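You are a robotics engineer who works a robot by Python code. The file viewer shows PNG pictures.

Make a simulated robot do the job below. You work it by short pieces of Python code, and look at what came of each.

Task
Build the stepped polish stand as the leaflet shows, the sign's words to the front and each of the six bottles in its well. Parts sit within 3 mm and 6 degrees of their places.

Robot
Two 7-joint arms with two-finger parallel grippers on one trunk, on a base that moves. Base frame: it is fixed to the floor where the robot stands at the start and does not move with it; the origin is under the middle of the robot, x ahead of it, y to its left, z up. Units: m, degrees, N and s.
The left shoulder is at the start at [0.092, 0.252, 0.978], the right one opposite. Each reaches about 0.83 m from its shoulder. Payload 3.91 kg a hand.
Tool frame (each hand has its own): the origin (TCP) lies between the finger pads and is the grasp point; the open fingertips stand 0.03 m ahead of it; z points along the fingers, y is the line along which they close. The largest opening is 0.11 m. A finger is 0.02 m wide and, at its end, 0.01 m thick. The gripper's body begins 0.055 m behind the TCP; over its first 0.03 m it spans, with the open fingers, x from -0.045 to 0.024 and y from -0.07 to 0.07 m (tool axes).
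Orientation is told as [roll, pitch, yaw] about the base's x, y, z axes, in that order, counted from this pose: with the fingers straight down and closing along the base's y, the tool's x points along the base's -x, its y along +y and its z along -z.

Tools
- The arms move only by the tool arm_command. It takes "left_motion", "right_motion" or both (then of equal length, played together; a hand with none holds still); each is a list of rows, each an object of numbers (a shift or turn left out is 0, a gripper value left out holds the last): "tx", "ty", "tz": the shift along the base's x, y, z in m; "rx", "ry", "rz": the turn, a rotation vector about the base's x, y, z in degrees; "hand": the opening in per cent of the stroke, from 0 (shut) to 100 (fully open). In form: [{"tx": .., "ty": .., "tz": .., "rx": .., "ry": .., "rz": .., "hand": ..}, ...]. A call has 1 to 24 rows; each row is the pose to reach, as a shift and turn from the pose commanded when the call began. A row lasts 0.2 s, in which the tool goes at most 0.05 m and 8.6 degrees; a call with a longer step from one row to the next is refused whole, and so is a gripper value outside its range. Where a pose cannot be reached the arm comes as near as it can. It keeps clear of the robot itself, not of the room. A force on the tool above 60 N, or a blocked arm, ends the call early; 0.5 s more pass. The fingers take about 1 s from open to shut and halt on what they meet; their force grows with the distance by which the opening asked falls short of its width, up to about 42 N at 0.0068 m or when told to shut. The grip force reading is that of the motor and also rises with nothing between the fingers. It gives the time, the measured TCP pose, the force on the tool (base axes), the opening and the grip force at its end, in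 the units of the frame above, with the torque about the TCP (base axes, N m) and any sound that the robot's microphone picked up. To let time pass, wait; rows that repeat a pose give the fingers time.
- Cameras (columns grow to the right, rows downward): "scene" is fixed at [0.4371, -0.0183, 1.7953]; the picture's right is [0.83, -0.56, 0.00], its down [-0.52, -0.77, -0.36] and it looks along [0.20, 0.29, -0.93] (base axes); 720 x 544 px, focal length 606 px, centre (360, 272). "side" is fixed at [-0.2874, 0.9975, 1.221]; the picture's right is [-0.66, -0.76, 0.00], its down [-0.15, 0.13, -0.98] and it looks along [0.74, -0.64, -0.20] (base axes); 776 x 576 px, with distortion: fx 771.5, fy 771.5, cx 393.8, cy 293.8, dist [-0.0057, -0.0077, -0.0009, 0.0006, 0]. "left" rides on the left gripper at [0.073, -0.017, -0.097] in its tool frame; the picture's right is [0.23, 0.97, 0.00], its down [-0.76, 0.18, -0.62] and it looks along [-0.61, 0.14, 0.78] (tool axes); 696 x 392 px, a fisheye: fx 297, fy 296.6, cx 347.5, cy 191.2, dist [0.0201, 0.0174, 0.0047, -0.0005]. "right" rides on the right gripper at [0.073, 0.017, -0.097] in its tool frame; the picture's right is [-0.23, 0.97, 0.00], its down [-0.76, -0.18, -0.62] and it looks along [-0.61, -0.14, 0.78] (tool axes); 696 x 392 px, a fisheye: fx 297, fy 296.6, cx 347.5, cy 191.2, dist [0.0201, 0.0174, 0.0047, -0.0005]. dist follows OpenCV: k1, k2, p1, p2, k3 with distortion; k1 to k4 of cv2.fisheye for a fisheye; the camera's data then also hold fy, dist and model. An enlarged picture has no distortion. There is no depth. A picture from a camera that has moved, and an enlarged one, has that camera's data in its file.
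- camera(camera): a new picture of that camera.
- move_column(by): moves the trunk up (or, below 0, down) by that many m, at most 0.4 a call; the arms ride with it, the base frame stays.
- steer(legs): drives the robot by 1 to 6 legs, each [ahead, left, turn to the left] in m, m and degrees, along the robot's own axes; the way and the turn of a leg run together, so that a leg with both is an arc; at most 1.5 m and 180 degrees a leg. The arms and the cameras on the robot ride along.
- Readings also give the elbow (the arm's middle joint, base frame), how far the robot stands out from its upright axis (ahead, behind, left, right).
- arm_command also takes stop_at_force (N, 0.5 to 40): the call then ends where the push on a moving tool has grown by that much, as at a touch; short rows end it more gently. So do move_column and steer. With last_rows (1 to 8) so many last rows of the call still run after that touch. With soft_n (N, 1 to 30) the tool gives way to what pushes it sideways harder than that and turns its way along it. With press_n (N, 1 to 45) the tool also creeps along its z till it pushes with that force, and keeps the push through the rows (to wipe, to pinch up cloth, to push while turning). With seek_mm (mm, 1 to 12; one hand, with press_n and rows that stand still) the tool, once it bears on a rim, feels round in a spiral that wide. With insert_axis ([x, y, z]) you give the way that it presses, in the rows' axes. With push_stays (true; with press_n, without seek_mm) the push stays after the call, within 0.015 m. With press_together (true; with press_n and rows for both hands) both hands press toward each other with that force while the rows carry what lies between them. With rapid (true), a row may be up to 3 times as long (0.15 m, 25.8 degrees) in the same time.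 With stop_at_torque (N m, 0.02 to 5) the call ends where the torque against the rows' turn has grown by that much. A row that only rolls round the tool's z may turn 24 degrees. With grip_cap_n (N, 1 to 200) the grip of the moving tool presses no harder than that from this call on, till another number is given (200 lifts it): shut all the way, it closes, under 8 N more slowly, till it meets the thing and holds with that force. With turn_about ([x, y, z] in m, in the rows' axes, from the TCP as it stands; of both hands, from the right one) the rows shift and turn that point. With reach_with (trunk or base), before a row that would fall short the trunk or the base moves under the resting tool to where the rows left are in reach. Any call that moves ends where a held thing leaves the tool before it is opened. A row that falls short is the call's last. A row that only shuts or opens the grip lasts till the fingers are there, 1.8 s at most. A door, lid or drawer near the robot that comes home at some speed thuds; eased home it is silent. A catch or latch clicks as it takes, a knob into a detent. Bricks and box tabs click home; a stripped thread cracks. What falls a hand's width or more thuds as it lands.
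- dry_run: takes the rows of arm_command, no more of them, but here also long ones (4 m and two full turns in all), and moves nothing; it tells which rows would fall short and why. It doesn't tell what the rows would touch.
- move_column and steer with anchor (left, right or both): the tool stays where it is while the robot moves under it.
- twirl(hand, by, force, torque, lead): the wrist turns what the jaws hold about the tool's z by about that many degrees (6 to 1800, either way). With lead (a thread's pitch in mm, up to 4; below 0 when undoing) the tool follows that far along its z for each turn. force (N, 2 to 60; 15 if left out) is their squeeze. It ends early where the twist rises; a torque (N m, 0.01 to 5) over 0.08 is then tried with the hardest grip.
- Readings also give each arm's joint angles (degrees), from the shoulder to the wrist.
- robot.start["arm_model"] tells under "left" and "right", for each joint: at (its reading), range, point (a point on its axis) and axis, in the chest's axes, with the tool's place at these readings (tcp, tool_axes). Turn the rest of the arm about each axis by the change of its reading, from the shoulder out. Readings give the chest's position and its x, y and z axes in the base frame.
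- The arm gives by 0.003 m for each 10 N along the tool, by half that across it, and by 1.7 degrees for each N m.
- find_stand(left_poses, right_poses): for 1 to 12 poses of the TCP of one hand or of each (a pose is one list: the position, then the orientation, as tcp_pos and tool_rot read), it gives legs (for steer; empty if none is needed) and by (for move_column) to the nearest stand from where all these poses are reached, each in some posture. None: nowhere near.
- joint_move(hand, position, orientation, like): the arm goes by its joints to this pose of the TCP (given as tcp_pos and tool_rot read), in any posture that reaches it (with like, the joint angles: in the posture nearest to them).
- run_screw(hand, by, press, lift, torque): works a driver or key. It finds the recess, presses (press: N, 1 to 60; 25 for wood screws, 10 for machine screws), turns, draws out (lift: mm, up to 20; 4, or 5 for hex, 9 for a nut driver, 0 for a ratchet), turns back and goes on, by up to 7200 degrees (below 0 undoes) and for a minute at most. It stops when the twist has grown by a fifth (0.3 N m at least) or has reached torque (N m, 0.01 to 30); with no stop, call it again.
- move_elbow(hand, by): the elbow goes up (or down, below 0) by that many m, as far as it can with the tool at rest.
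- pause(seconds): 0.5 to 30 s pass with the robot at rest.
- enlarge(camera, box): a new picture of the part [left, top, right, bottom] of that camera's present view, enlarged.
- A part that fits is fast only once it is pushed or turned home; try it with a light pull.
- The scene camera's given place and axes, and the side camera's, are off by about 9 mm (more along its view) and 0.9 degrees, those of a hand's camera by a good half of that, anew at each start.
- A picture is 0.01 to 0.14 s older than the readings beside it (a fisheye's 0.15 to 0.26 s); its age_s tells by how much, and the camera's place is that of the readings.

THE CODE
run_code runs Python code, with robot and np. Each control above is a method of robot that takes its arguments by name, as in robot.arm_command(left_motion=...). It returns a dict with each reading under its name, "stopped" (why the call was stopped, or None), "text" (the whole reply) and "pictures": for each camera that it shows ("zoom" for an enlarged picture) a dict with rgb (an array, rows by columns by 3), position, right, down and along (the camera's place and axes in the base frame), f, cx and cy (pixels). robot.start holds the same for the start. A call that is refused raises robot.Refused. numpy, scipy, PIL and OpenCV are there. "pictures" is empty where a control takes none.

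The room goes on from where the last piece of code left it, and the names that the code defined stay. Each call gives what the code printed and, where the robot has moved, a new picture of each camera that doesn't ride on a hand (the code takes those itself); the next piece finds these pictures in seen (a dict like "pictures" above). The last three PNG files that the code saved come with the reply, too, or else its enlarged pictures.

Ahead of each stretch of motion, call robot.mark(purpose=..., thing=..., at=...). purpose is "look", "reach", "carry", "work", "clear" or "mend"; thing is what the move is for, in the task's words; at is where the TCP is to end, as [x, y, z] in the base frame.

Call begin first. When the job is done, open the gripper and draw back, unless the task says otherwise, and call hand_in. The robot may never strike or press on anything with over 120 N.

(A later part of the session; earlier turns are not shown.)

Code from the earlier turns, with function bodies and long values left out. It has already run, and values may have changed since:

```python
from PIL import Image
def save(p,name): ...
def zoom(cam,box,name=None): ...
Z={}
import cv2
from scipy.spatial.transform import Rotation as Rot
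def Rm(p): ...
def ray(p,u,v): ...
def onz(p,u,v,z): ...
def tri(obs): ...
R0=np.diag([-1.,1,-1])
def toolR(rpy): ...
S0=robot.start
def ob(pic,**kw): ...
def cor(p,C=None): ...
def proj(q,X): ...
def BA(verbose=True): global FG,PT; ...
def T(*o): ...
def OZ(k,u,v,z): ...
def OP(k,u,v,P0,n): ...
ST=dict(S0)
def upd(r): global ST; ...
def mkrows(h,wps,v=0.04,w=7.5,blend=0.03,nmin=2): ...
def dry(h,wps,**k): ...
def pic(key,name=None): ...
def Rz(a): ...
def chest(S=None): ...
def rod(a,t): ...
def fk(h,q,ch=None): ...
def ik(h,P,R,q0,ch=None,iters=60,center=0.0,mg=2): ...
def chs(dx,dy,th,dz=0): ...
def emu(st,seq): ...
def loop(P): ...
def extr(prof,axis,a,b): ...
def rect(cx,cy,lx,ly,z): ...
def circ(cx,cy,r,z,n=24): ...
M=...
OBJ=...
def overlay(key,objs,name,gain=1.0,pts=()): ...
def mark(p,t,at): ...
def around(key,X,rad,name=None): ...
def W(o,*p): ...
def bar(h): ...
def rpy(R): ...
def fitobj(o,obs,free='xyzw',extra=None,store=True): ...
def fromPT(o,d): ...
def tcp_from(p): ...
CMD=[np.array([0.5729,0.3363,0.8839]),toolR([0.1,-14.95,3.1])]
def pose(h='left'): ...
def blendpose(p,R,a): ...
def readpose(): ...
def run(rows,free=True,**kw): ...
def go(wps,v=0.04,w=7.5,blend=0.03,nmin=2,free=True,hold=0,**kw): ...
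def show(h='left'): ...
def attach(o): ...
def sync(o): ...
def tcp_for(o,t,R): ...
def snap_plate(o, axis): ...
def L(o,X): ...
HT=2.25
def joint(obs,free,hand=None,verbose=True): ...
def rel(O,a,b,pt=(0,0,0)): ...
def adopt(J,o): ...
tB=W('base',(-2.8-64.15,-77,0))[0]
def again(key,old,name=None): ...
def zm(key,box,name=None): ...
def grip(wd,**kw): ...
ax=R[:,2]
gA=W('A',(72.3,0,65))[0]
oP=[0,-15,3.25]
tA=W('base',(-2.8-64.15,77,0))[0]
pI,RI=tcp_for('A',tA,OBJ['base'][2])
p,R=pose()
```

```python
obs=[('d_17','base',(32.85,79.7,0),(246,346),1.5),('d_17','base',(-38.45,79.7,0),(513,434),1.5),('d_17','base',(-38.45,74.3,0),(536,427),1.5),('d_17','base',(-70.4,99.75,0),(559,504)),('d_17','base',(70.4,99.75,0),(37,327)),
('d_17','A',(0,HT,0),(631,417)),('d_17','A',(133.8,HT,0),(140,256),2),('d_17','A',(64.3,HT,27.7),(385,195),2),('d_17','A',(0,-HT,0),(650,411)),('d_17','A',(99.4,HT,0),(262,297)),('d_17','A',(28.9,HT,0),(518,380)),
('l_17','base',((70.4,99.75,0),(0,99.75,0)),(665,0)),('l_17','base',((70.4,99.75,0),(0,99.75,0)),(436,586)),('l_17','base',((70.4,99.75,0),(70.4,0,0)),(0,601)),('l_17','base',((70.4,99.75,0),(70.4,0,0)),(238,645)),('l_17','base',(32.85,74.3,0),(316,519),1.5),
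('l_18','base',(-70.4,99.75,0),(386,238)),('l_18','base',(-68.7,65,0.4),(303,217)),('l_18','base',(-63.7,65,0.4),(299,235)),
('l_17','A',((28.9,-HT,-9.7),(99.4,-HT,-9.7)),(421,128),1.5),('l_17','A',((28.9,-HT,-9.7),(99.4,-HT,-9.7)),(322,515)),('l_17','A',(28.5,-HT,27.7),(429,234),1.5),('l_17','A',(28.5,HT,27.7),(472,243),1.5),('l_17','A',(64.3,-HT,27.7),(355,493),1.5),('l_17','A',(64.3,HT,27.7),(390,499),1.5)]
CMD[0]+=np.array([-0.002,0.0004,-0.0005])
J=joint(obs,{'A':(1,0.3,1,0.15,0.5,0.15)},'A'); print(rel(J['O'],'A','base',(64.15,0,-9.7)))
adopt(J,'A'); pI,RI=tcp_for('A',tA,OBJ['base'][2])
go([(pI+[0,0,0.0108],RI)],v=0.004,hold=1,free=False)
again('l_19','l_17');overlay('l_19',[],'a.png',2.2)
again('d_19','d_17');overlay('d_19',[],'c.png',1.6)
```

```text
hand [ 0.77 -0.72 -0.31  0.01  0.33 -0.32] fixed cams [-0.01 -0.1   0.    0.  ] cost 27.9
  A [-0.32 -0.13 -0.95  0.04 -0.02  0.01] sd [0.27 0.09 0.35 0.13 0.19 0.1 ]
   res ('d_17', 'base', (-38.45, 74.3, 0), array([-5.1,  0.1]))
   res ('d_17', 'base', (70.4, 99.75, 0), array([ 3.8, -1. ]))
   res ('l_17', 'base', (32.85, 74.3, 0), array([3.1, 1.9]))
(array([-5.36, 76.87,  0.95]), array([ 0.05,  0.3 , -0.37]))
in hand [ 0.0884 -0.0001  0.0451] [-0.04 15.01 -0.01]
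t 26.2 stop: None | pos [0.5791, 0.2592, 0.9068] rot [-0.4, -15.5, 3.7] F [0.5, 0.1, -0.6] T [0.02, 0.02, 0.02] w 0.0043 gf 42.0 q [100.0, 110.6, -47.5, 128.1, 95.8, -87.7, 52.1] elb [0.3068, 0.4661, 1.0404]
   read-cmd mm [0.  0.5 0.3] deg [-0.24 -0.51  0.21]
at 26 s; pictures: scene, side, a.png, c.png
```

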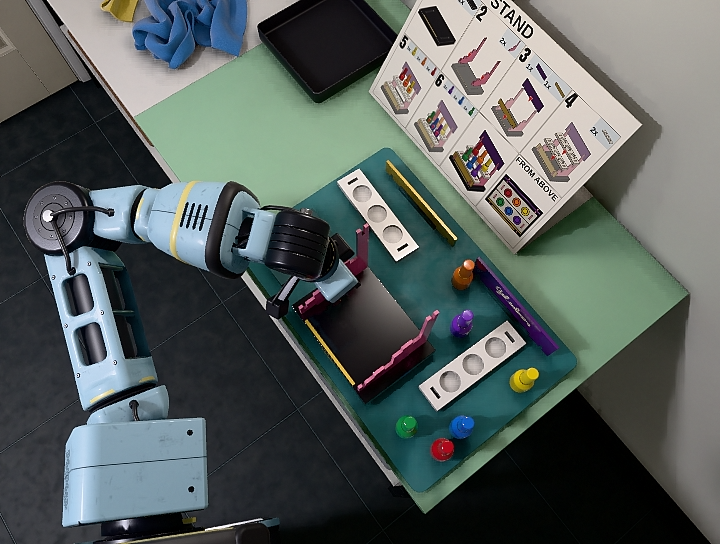

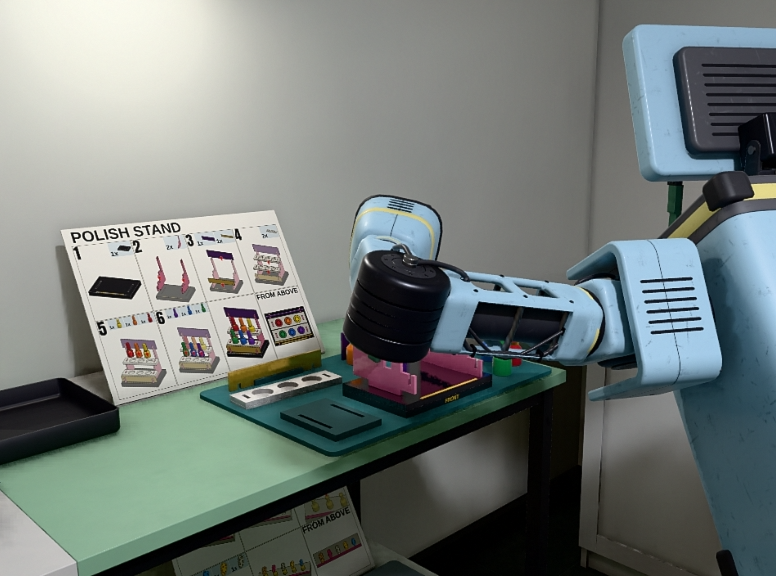

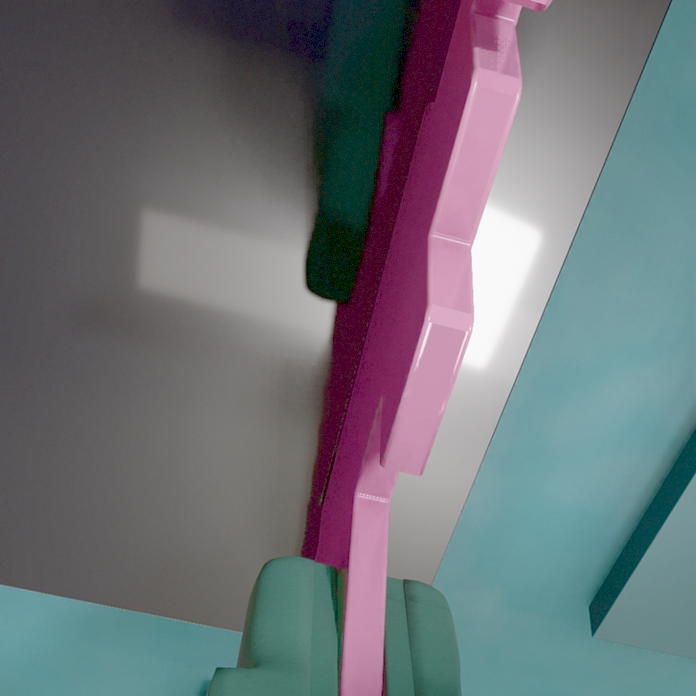

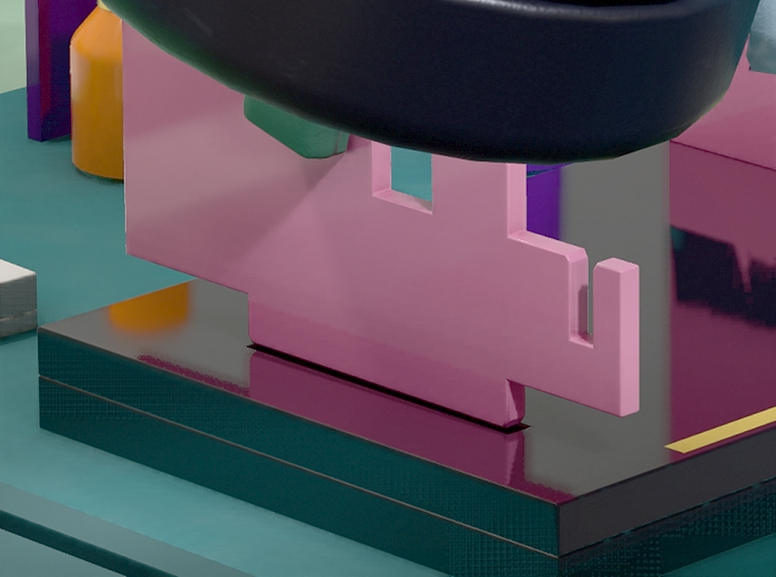

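```python
def run(rows,free=True,**kw):
    r=upd(robot.arm_command(left_motion=rows,**kw)); l=rows[-1]
    CMD[0]=CMD[0]+[l.get(k,0) for k in('tx','ty','tz')]; CMD[1]=Rot.from_rotvec([l.get(k,0) for k in('rx','ry','rz')],degrees=True).as_matrix()@CMD[1]
    p,R=readpose(); show('left')
    print('   read-cmd mm',np.round((p-CMD[0])*1000,1),'deg',np.round(Rot.from_matrix(R@CMD[1].T).as_rotvec(degrees=True),2))
    if r['stopped']: CMD[0][2]=p[2]
    elif free: blendpose(p,R,0.3)
    return r
def show(h='left'):
    print('t',ST['t'],'stop:',(ST['stopped'] or '')[:90],'| pos',ST[h+'_tcp_pos'],'rot',ST[h+'_tool_rot'],'F',ST[h+'_force'],'T',ST[h+'_torque'],'w',ST[h+'_gripper_width'],'gf',ST[h+'_finger_force'],'q',ST[h+'_joint angles'],'elb',ST[h+'_elbow'])
    ex={k:v for k,v in ST.items() if k not in S0 and not k.startswith('right') and 'allow' not in k and not k.startswith('stopped')}
    if ex: print('   ',ex)
mark('carry','second side panel',pI)
go([(pI+[0,0,-0.005],RI)],v=0.003,hold=2,free=False,stop_at_force=10)
print(pI)
again('d_20','d_17');overlay('d_20',[],'a.png',1.6)
```

```text
t 27.6 stop: stopped in row 4 (left hand): the force on the tool changed by as much as was asked; the c | pos [0.5788, 0.26, 0.9041] rot [-0.3, -15.5, 3.7] F [0.1, 0.5, 0.3] T [-0.01, -0.01, -0.01] w 0.0043 gf 42.4 q [99.7, 110.7, -47.6, 127.9, 95.6, -87.3, 51.9] elb [0.3068, 0.4661, 1.0404]
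   read-cmd mm [ 0.3  2.1 14. ] deg [-0.2  -0.53  0.24]
[0.5786 0.2583 0.8953]
at 28 s; pictures: scene, side, a.png
```

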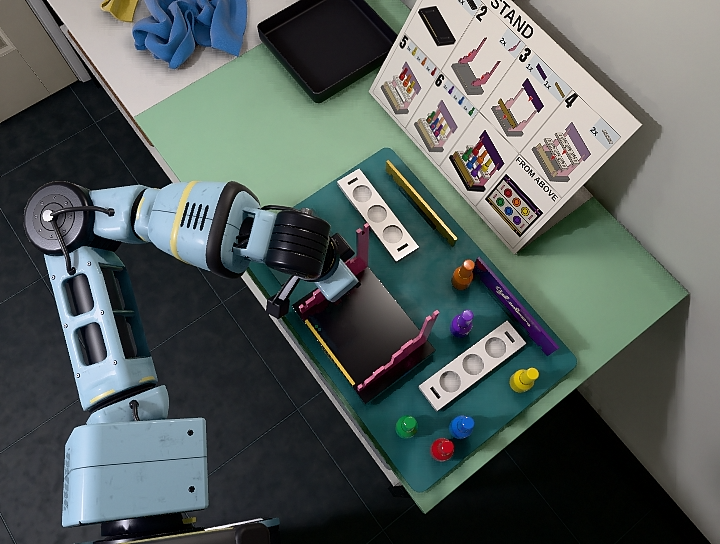

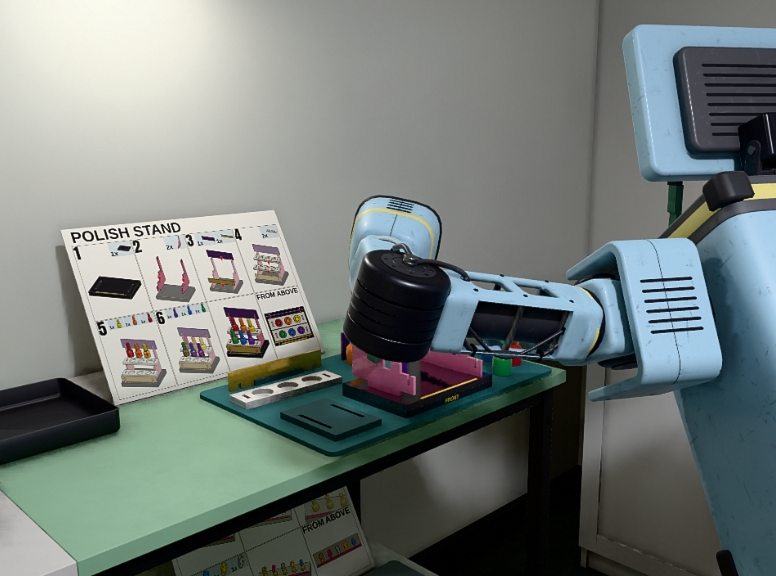

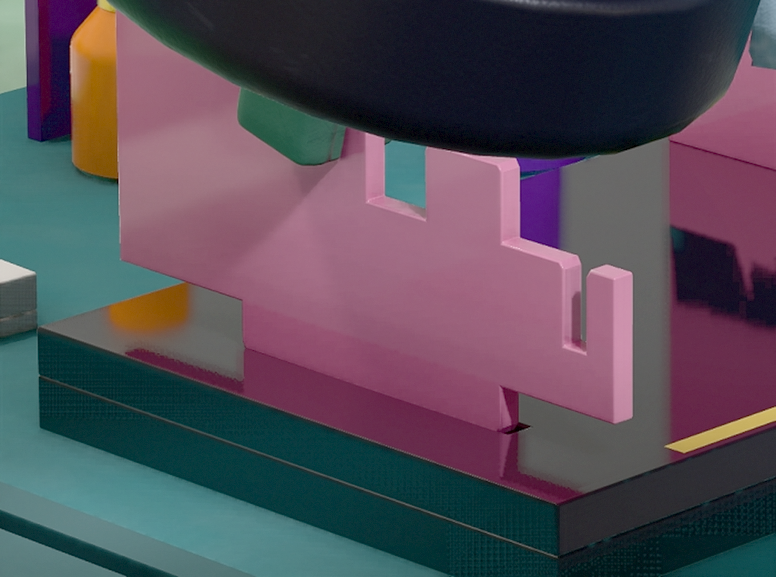

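```python
again('l_20','l_17');overlay('l_20',[],'a.png',2.2)
def edge_at(key,uv,d,half=8,wid=3):
    """sub-pixel place of the strongest edge along direction d through uv"""
    im=Z[key]['rgb'].astype(np.float32); d=np.array(d,float);d/=np.linalg.norm(d);t=np.array([-d[1],d[0]]); s=np.arange(-half,half+.01,0.25)
    P=np.array(uv,float)+s[:,None,None]*d+np.arange(-wid,wid+1)[None,:,None]*t
    v=cv2.remap(cv2.GaussianBlur(im,(0,0),0.8),P[...,0].astype(np.float32),P[...,1].astype(np.float32),cv2.INTER_LINEAR).mean(1)
    g=np.linalg.norm(v[4:]-v[:-4],axis=1); i=g.argmax(); m=(g>0.7*g[i])&(abs(np.arange(len(g))-i)<8)
    return np.array(uv)+d*np.average(s[2:-2][m],weights=g[m]),g[i]
for k in ['l_17','l_19','l_20']:
    print(k,edge_at(k,(655,30),(1,0),25),edge_at(k,(445,560),(1,0),20),edge_at(k,(100,610),(0,1),25))
```

```text
l_17 (array([654.3853,  30.    ]), np.float32(21.516699)) (array([442.6681, 560.    ]), np.float32(8.356697)) (array([100.    , 619.0083]), np.float32(22.522196))
l_19 (array([659.8839,  30.    ]), np.float32(20.635649)) (array([441.3548, 560.    ]), np.float32(8.52134)) (array([100.   , 603.866]), np.float32(23.873848))
l_20 (array([656.3612,  30.    ]), np.float32(20.937666)) (array([440.248, 560.   ]), np.float32(8.573013)) (array([100.    , 608.6161]), np.float32(23.487478))
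at 28 s; pictures: a.png
```

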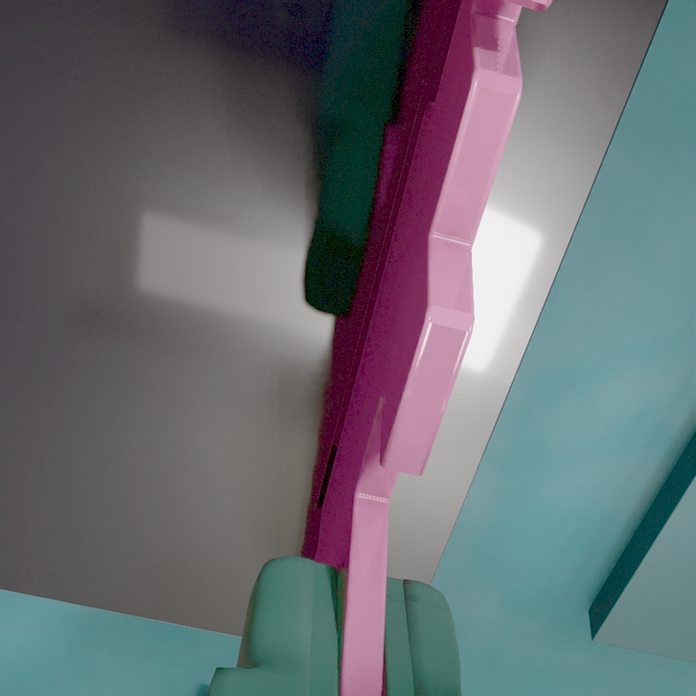

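```python
mark('carry','second side panel',pI)
d=Rz(3.3)@[-0.0012,-0.001,0]
rows=[{'tx':d[0]*a,'ty':d[1]*a,'tz':z} for a,z in [(0.6,0),(1,-0.0003),(1,-0.001),(1,-0.003),(1,-0.006),(1,-0.009),(1,-0.0115),(1,-0.0135),(1,-0.0135),(1,-0.0135)]]
run(rows,free=False,stop_at_force=10)
again('d_21','d_17');overlay('d_21',[],'a.png',1.6)
again('l_21','l_17');overlay('l_21',[],'b.png',2.2)
```

```text
t 30.0 stop: stopped in row 9 (left hand): the force on the tool changed by as much as was asked; the c | pos [0.5787, 0.2576, 0.8953] rot [-0.3, -15.1, 3.6] F [-0.4, -0.1, 1.4] T [-0.02, 0.0, -0.03] w 0.0043 gf 41.8 q [98.9, 110.8, -48.7, 128.5, 95.0, -85.9, 52.2] elb [0.3076, 0.4668, 1.0421]
   read-cmd mm [0.8 0.9 4.8] deg [-0.16 -0.09  0.12]
at 30 s; pictures: scene, side, a.png, b.png
```

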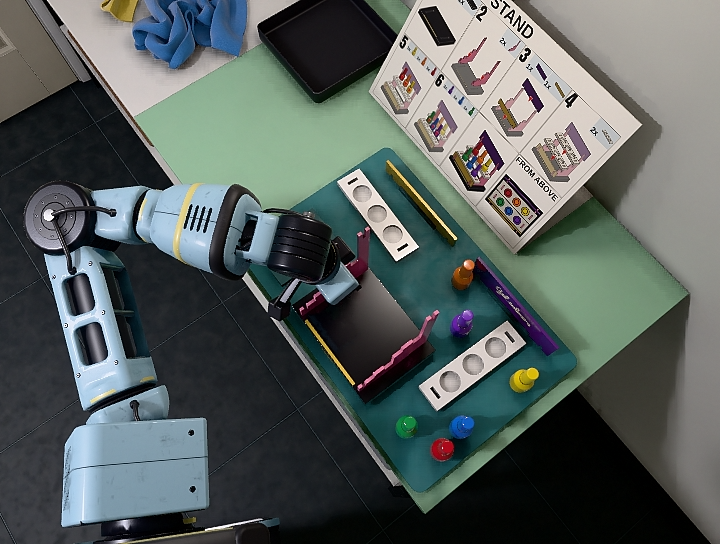

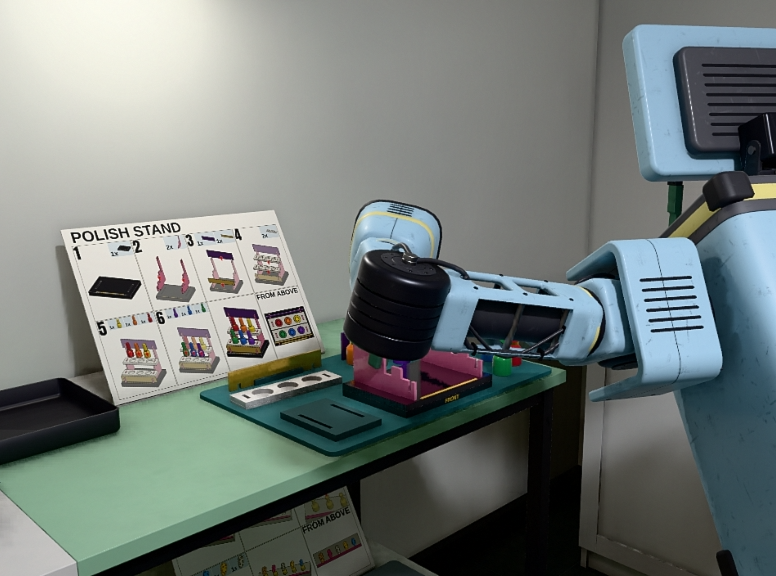

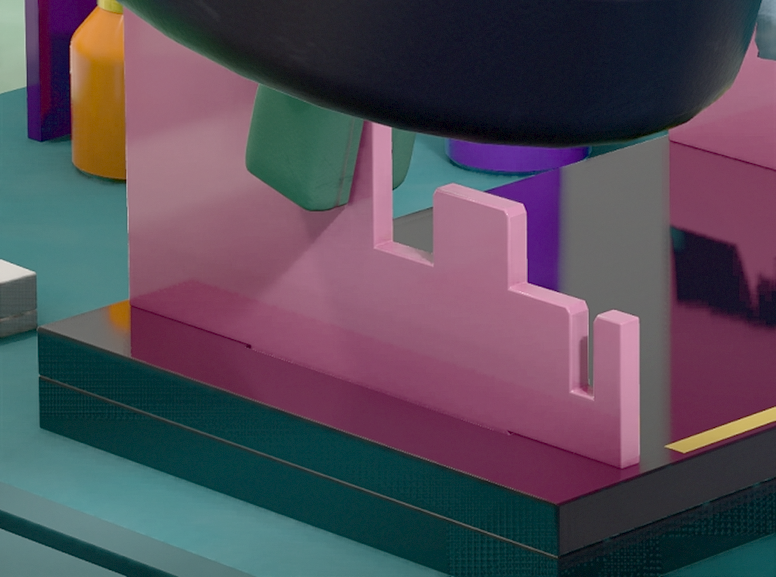

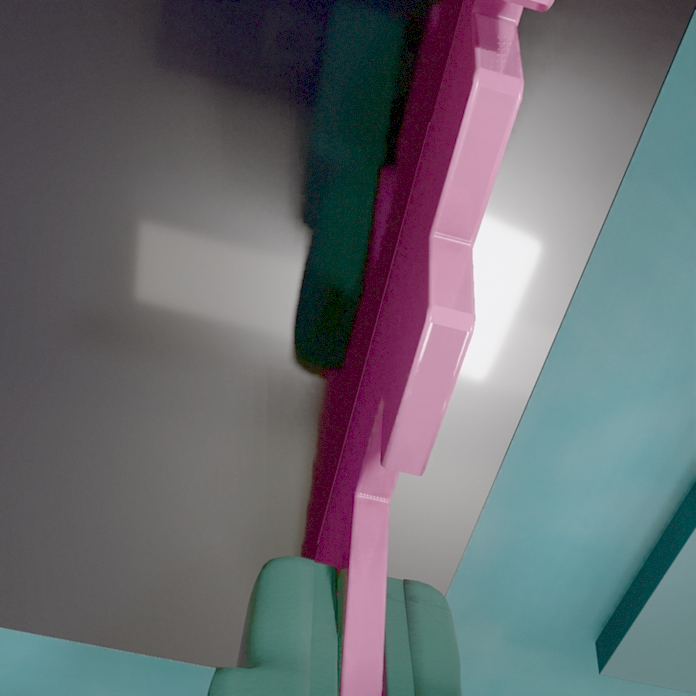

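```python
def bar(h): return extr([(-94.6,0),(-80,0),(-80,10),(-74,10),(-74,0),(74,0),(74,10),(80,10),(80,0),(94.6,0),(94.6,h),(-94.6,h)],'x',-HT,HT)
M['rail']=bar(31.5);M['sign']=bar(51.3)
OBJ['A']=('panel',tA,OBJ['base'][2])
fitobj('rail',[('s_rail',(0,94.6,31.5),(308,65)),('l_sides',(0,94.6,31.5),(371,627)),('d_rail',(0,94.6,31.5),(106,254)),('s_rail',(0,-94.6,31.5),(595,396)),('l_sides',(0,-94.6,31.5),(26,594)),('d_rail',(-HT,94.6,0),(118,386))])
fitobj('sign',[('s_sign',(0,94.6,51.3),(265,45)),('d_far',(0,94.6,51.3),(45,260)),('d_sides',(0,94.6,51.3),(430,172)),('s_sign',(0,-94.6,51.3),(546,364)),('d_far',(0,-94.6,51.3),(325,192)),('d_sides',(0,-94.6,51.3),(690,108))])
def Rx(a): return Rot.from_euler('x',a,degrees=True).as_matrix()
def Ry(a): return Rot.from_euler('y',a,degrees=True).as_matrix()
def plate_grip(o,tipz,tilt=15):
    m,t,R=OBJ[o] if isinstance(o,str) else o; Rt=R@Rx(-tilt)@toolR([0,0,-90]); return t+R@[0,0,tipz/1000]-0.03*Rt[:,2],Rt
Rb=OBJ['base'][2]; U0=-2.8-64.15
tRail=W('base',(U0+9.7,0,1.6))[0]; tSign=W('base',(U0+124.2,0,136.8))[0]
gR,RgR=plate_grip('rail',16); pR,RpR=plate_grip(('rail',tRail,Rb),16); gS,RgS=plate_grip('sign',26); pS,RpS=plate_grip(('sign',tSign,Rb),26)
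print(gR,RgR[:,2],pR,gS,pS)
p,R=pose();ax=R[:,2]; up=np.array([0,0,1.])
wR=[(p-0.09*ax,R,0.03),([0.58,0.385,0.985],Rx(-8)@toolR([0,-8,-25]),0.03),(gR+[0,0.02,0.09],RgR,0.03),(gR+0.025*up,RgR,0.03)]
wR2=[(gR+0.05*up,RgR),([0.72,0.40,0.96],RgR),([0.55,0.40,0.975],RpR),(pR+0.075*up,RpR),(pR+0.03*up,RpR)]
wS=[(pR+0.19*up,RpR),(gS+0.19*up,RgS),(gS,RgS),(gS+0.22*up,RgS),(pS+0.06*up,RpS),(pS,RpS)]
dry('left',wR+[(gR,RgR)]+wR2+[(pR,RpR)]+wS)
```

```text
rail [0.786  0.3136 0.8083] [0.   0.   3.28] sd [0.3  0.2  0.32 3.12] res [-0.5  1.  -0.2  1.6 -0.2  1.7  0.1 -1.4 -0.9 -2.  -0.1 -1.6]
sign [0.7997 0.0739 0.8081] [0.   0.   3.43] sd [0.32 0.28 0.32 2.94] res [ 0.2 -0.7  0.2  0.9  0.2  0.5  0.2 -1.4  0.8 -0.6  0.8 -0.1]
[0.7856 0.3214 0.8533] [ 0.0148 -0.2584 -0.9659] [0.5187 0.1853 0.8754] [0.7993 0.0816 0.8631] [0.633  0.1919 1.0206]
every row is in reach
at 30 s; pictures: scene, side
```

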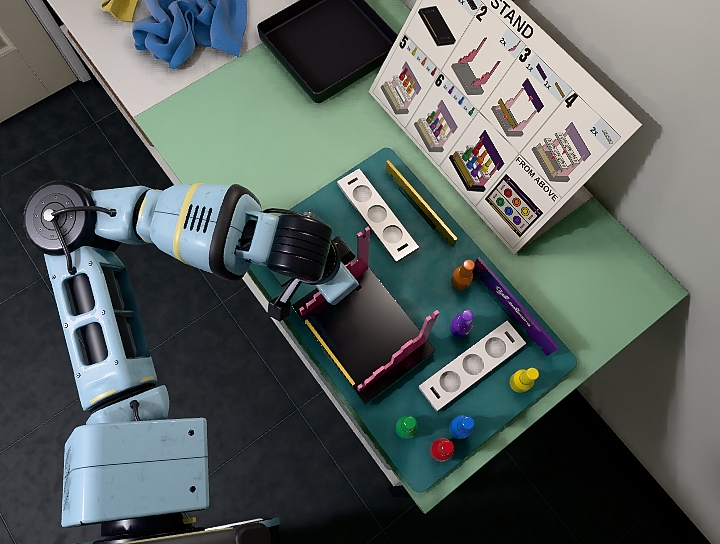

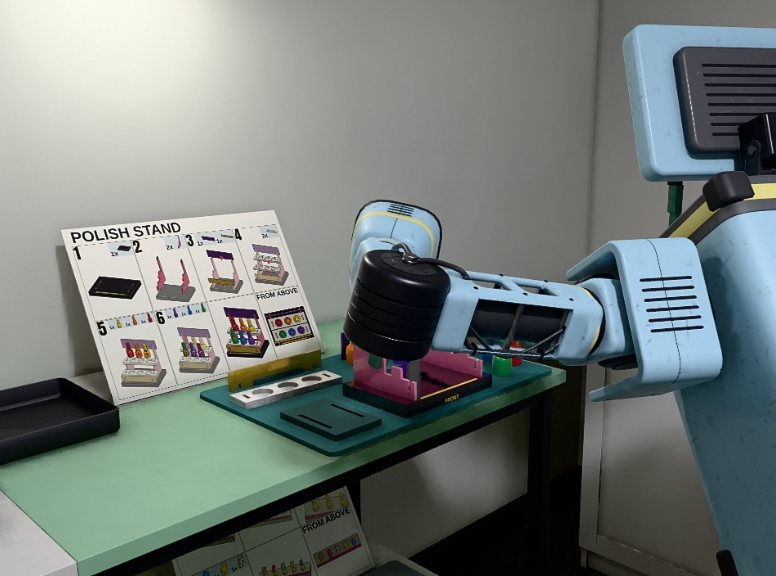

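```python
c,Rc=chest(); q=ST['left_joint angles']; pt,Rt,pts,axs=fk('left',q); sh=pts[1]; print(sh,pt,pts)
hd=-26.8; f=Rz(hd)@[1,0,0]
for el in [35,60]:
    for d in [0.62,0.66,0.70,0.74,0.78,0.82]:
        u=Rz(hd+15)@[np.cos(np.radians(el)),0,np.sin(np.radians(el))]; P=sh+u*(d+0.19)
        print(el,d,robot.find_stand(left_poses=[[*map(float,P),0,-90-el,hd+15]])['text'].replace('\n',' '))
def skel(key,name):
    p=pic(key);qq=cor(p);im=cv2.resize(p['rgb'],None,fx=1.5,fy=1.5)
    w=pts[5];u=axs[4]
    for s,r in [(0,0.05),(0.05,0.045),(0.1,0.055),(0.15,0.055),(0.2,0.045),(0.25,0.04)]:
        X=w+u*s;uv=proj(qq,X)[0]*1.5;z=(X-qq['position'])@qq['along'];cv2.circle(im,(int(uv[0]),int(uv[1])),int(1.5*r*qq['f']/z),(0,255,0),1)
    Image.fromarray(im).save(name)
skel('s_k','a.png');skel('d_k','b.png')
```

```text
[0.23   0.1483 0.9777] [0.5777 0.2589 0.8948] [[0.1984 0.0859 0.9777]
 [0.23   0.1483 0.9777]
 [0.2442 0.2457 0.9944]
 [0.3059 0.4676 1.0408]
 [0.3914 0.4133 1.0587]
 [0.5282 0.2567 1.0782]
 [0.5426 0.2574 1.0251]]
35 0.62 legs: [[0.15, 0.0, 0.0]] by: 0.0
35 0.66 legs: [[0.15, 0.0, 0.0]] by: 0.1
35 0.7 legs: [[0.15, 0.0, 0.0]] by: 0.2
35 0.74 legs: [[0.225, -0.075, 0.0]] by: 0.2
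35 0.78 legs: [[0.15, 0.075, 0.0], [0.0, 0.0, -15.0]] by: 0.2
35 0.82 legs: [[0.15, 0.075, 0.0], [0.0, 0.0, -30.0]] by: 0.2
60 0.62 legs: [] by: 0.2
60 0.66 legs: [[0.075, 0.0, 0.0]] by: 0.2
60 0.7 legs: [[0.075, 0.0, 0.0]] by: 0.2
60 0.74 legs: [[0.15, 0.0, 0.0]] by: 0.2
60 0.78 legs: [[0.15, 0.075, 0.0], [0.0, 0.0, -15.0]] by: 0.2
60 0.82 legs: [[0.15, 0.075, 0.0], [0.0, 0.0, -30.0]] by: 0.2
at 30 s; pictures: scene, side, a.png, b.png
```

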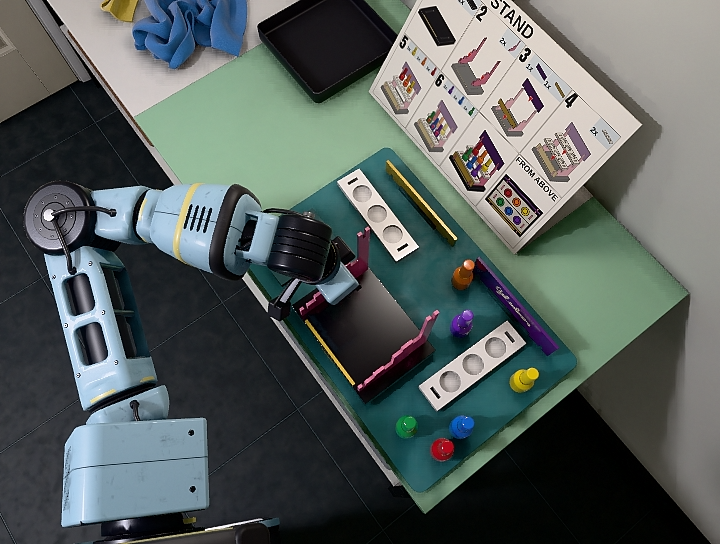

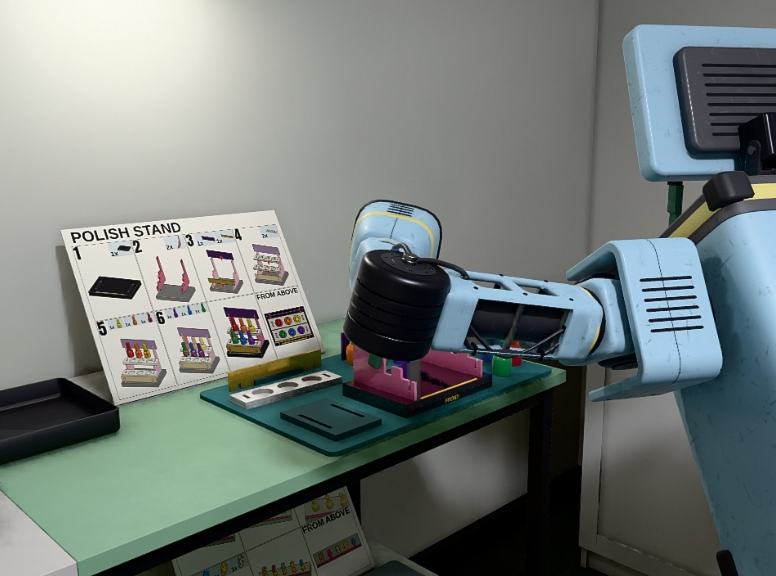

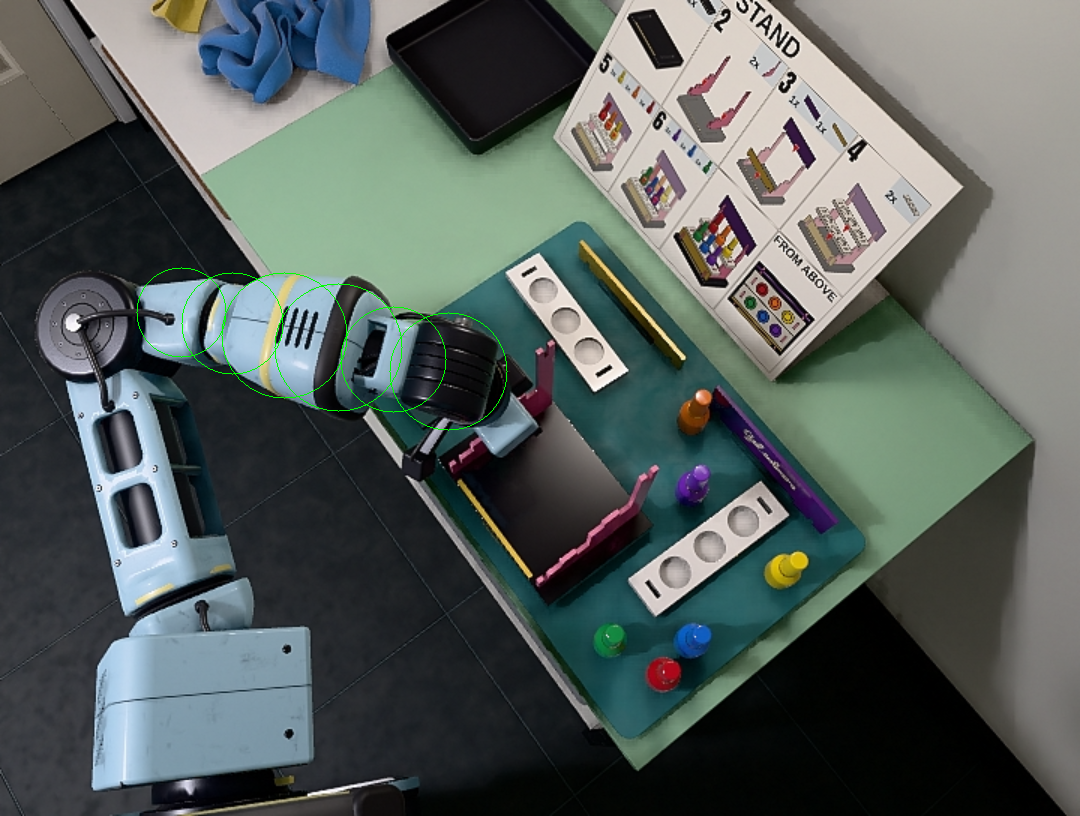

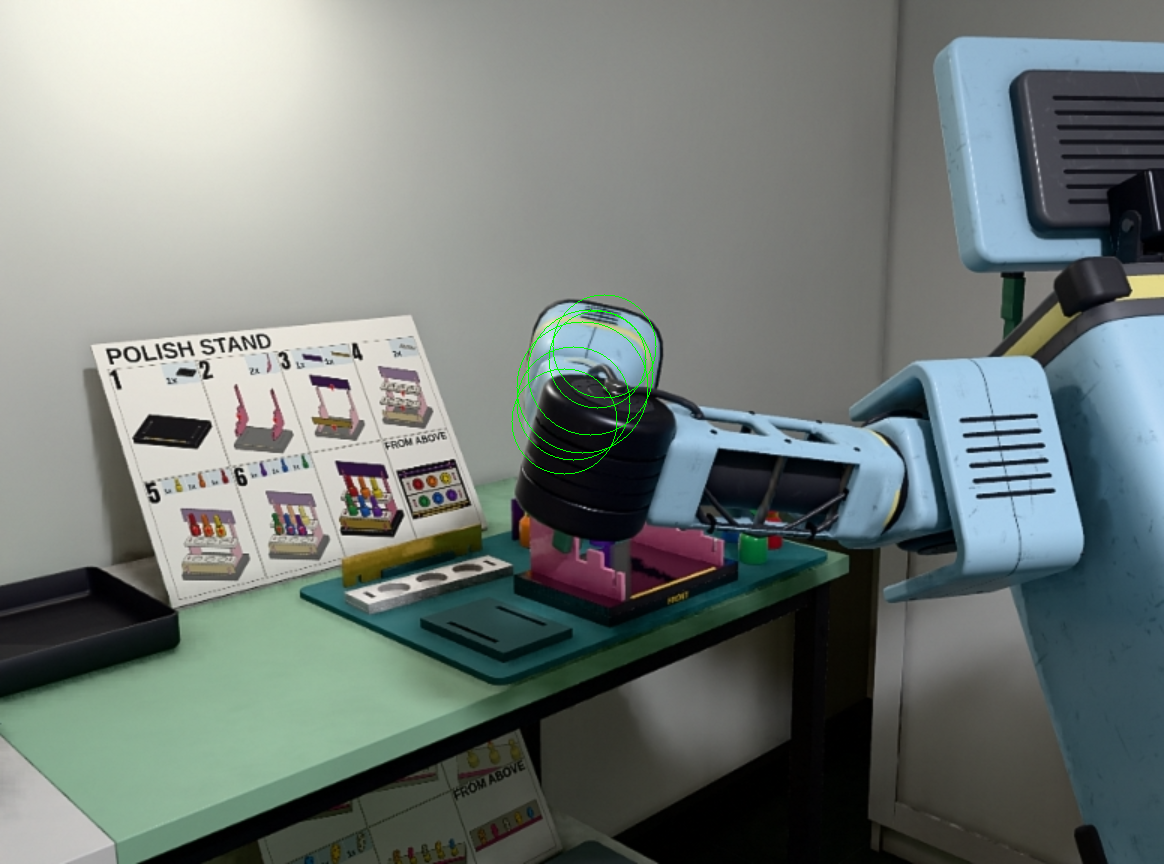

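```python
p,R=pose();ax=R[:,2]
mark('clear','second side panel',p-0.06*ax+0.12*up)
grip(0.03)
go([(p-0.06*ax,R)],v=0.03)
r=upd(robot.move_column(by=0.12)); print(r['text'])
CMD[0],CMD[1]=readpose()
dry('left',[(gR+[-0.04,0,0.2],RgR),(gR,RgR)]+wR2+[(pR,RpR)]+wS)
```

```text
t 30.5 stop:  | pos [0.5787, 0.2577, 0.8953] rot [-0.3, -15.1, 3.6] F [0.0, 0.1, -0.8] T [-0.03, 0.01, 0.0] w 0.0304 gf 0.1 q [98.9, 110.8, -48.7, 128.5, 95.0, -85.9, 52.2] elb [0.3076, 0.4668, 1.0421]
    {'left_mean force': [0.22, -0.13, 0.07]}
t 31.8 stop:  | pos [0.5637, 0.257, 0.9541] rot [-0.3, -15.2, 3.6] F [-0.5, -0.5, 0.0] T [0.03, -0.01, -0.01] w 0.0304 gf 0.1 q [99.8, 109.6, -37.1, 126.4, 101.7, -96.5, 52.4] elb [0.3125, 0.4673, 1.0424]
   read-cmd mm [1.9 0.1 0.9] deg [-0.19 -0.17  0.14]
t: 33.8
left_tcp_pos: [0.5637, 0.2583, 1.0714]
left_tool_rot: [-0.2, -15.0, 3.6]
left_force: [0.3, 0.6, -0.4]
left_torque: [-0.03, -0.01, 0.02]
left_gripper_width: 0.0304
left_finger_force: 0.1
left_joint angles: [71.9, 116.6, -24.1, 123.4, 106.3, -85.6, 50.3]
left_elbow: [0.2838, 0.4607, 1.2126]
right_tcp_pos: [0.3339, -0.2464, 1.2029]
right_tool_rot: [0.0, 0.1, -26.9]
right_force: [0.4, -0.2, 0.5]
right_torque: [-0.01, 0.0, 0.0]
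right_gripper_width: 0.1101
right_finger_force: 0.1
right_joint angles: [146.7, 17.5, -65.3, 98.8, -56.8, 115.1, -85.3]
right_elbow: [0.2053, -0.489, 1.2495]
trunk travel left (down, up): [-0.357, 0.158]
robot x, y, heading: [0.0375, -0.0325, -26.8]
stands out: [0.438, 0.305, 0.63, 0.395]
chest position: [0.0839, -0.0606, 1.101]
chest axes: [[0.77, -0.3896, -0.5053], [0.4514, 0.8923, 0.0], [0.4509, -0.2281, 0.8629]]
every row is in reach
at 34 s; pictures: scene, side
```

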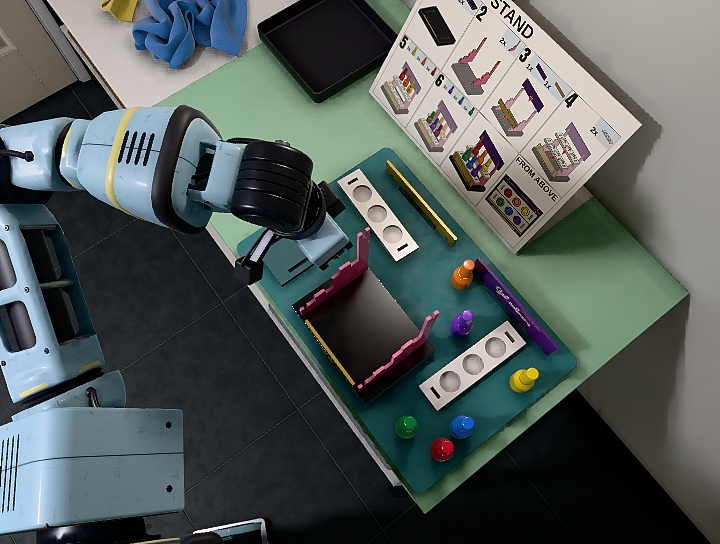

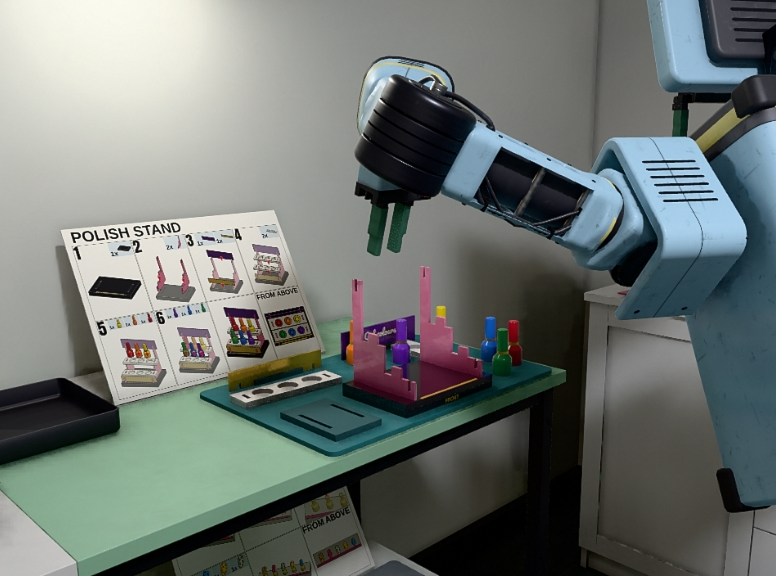

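```python
XS=np.r_[W('A',(0,0,-10),(134,0,165),(134,20,-20)),W('B',(0,-20,-10),(134,0,165))]
around('d_22',XS,6);overlay('d_22',[],'a.png',1.4)
around('s_22',XS,8);overlay('s_22',[],'b.png',1.4)
zm('l_22',[130,0,440,130]);overlay('l_22',[],'c.png',1.5)
```

```text
at 34 s; pictures: a.png, b.png, c.png
```

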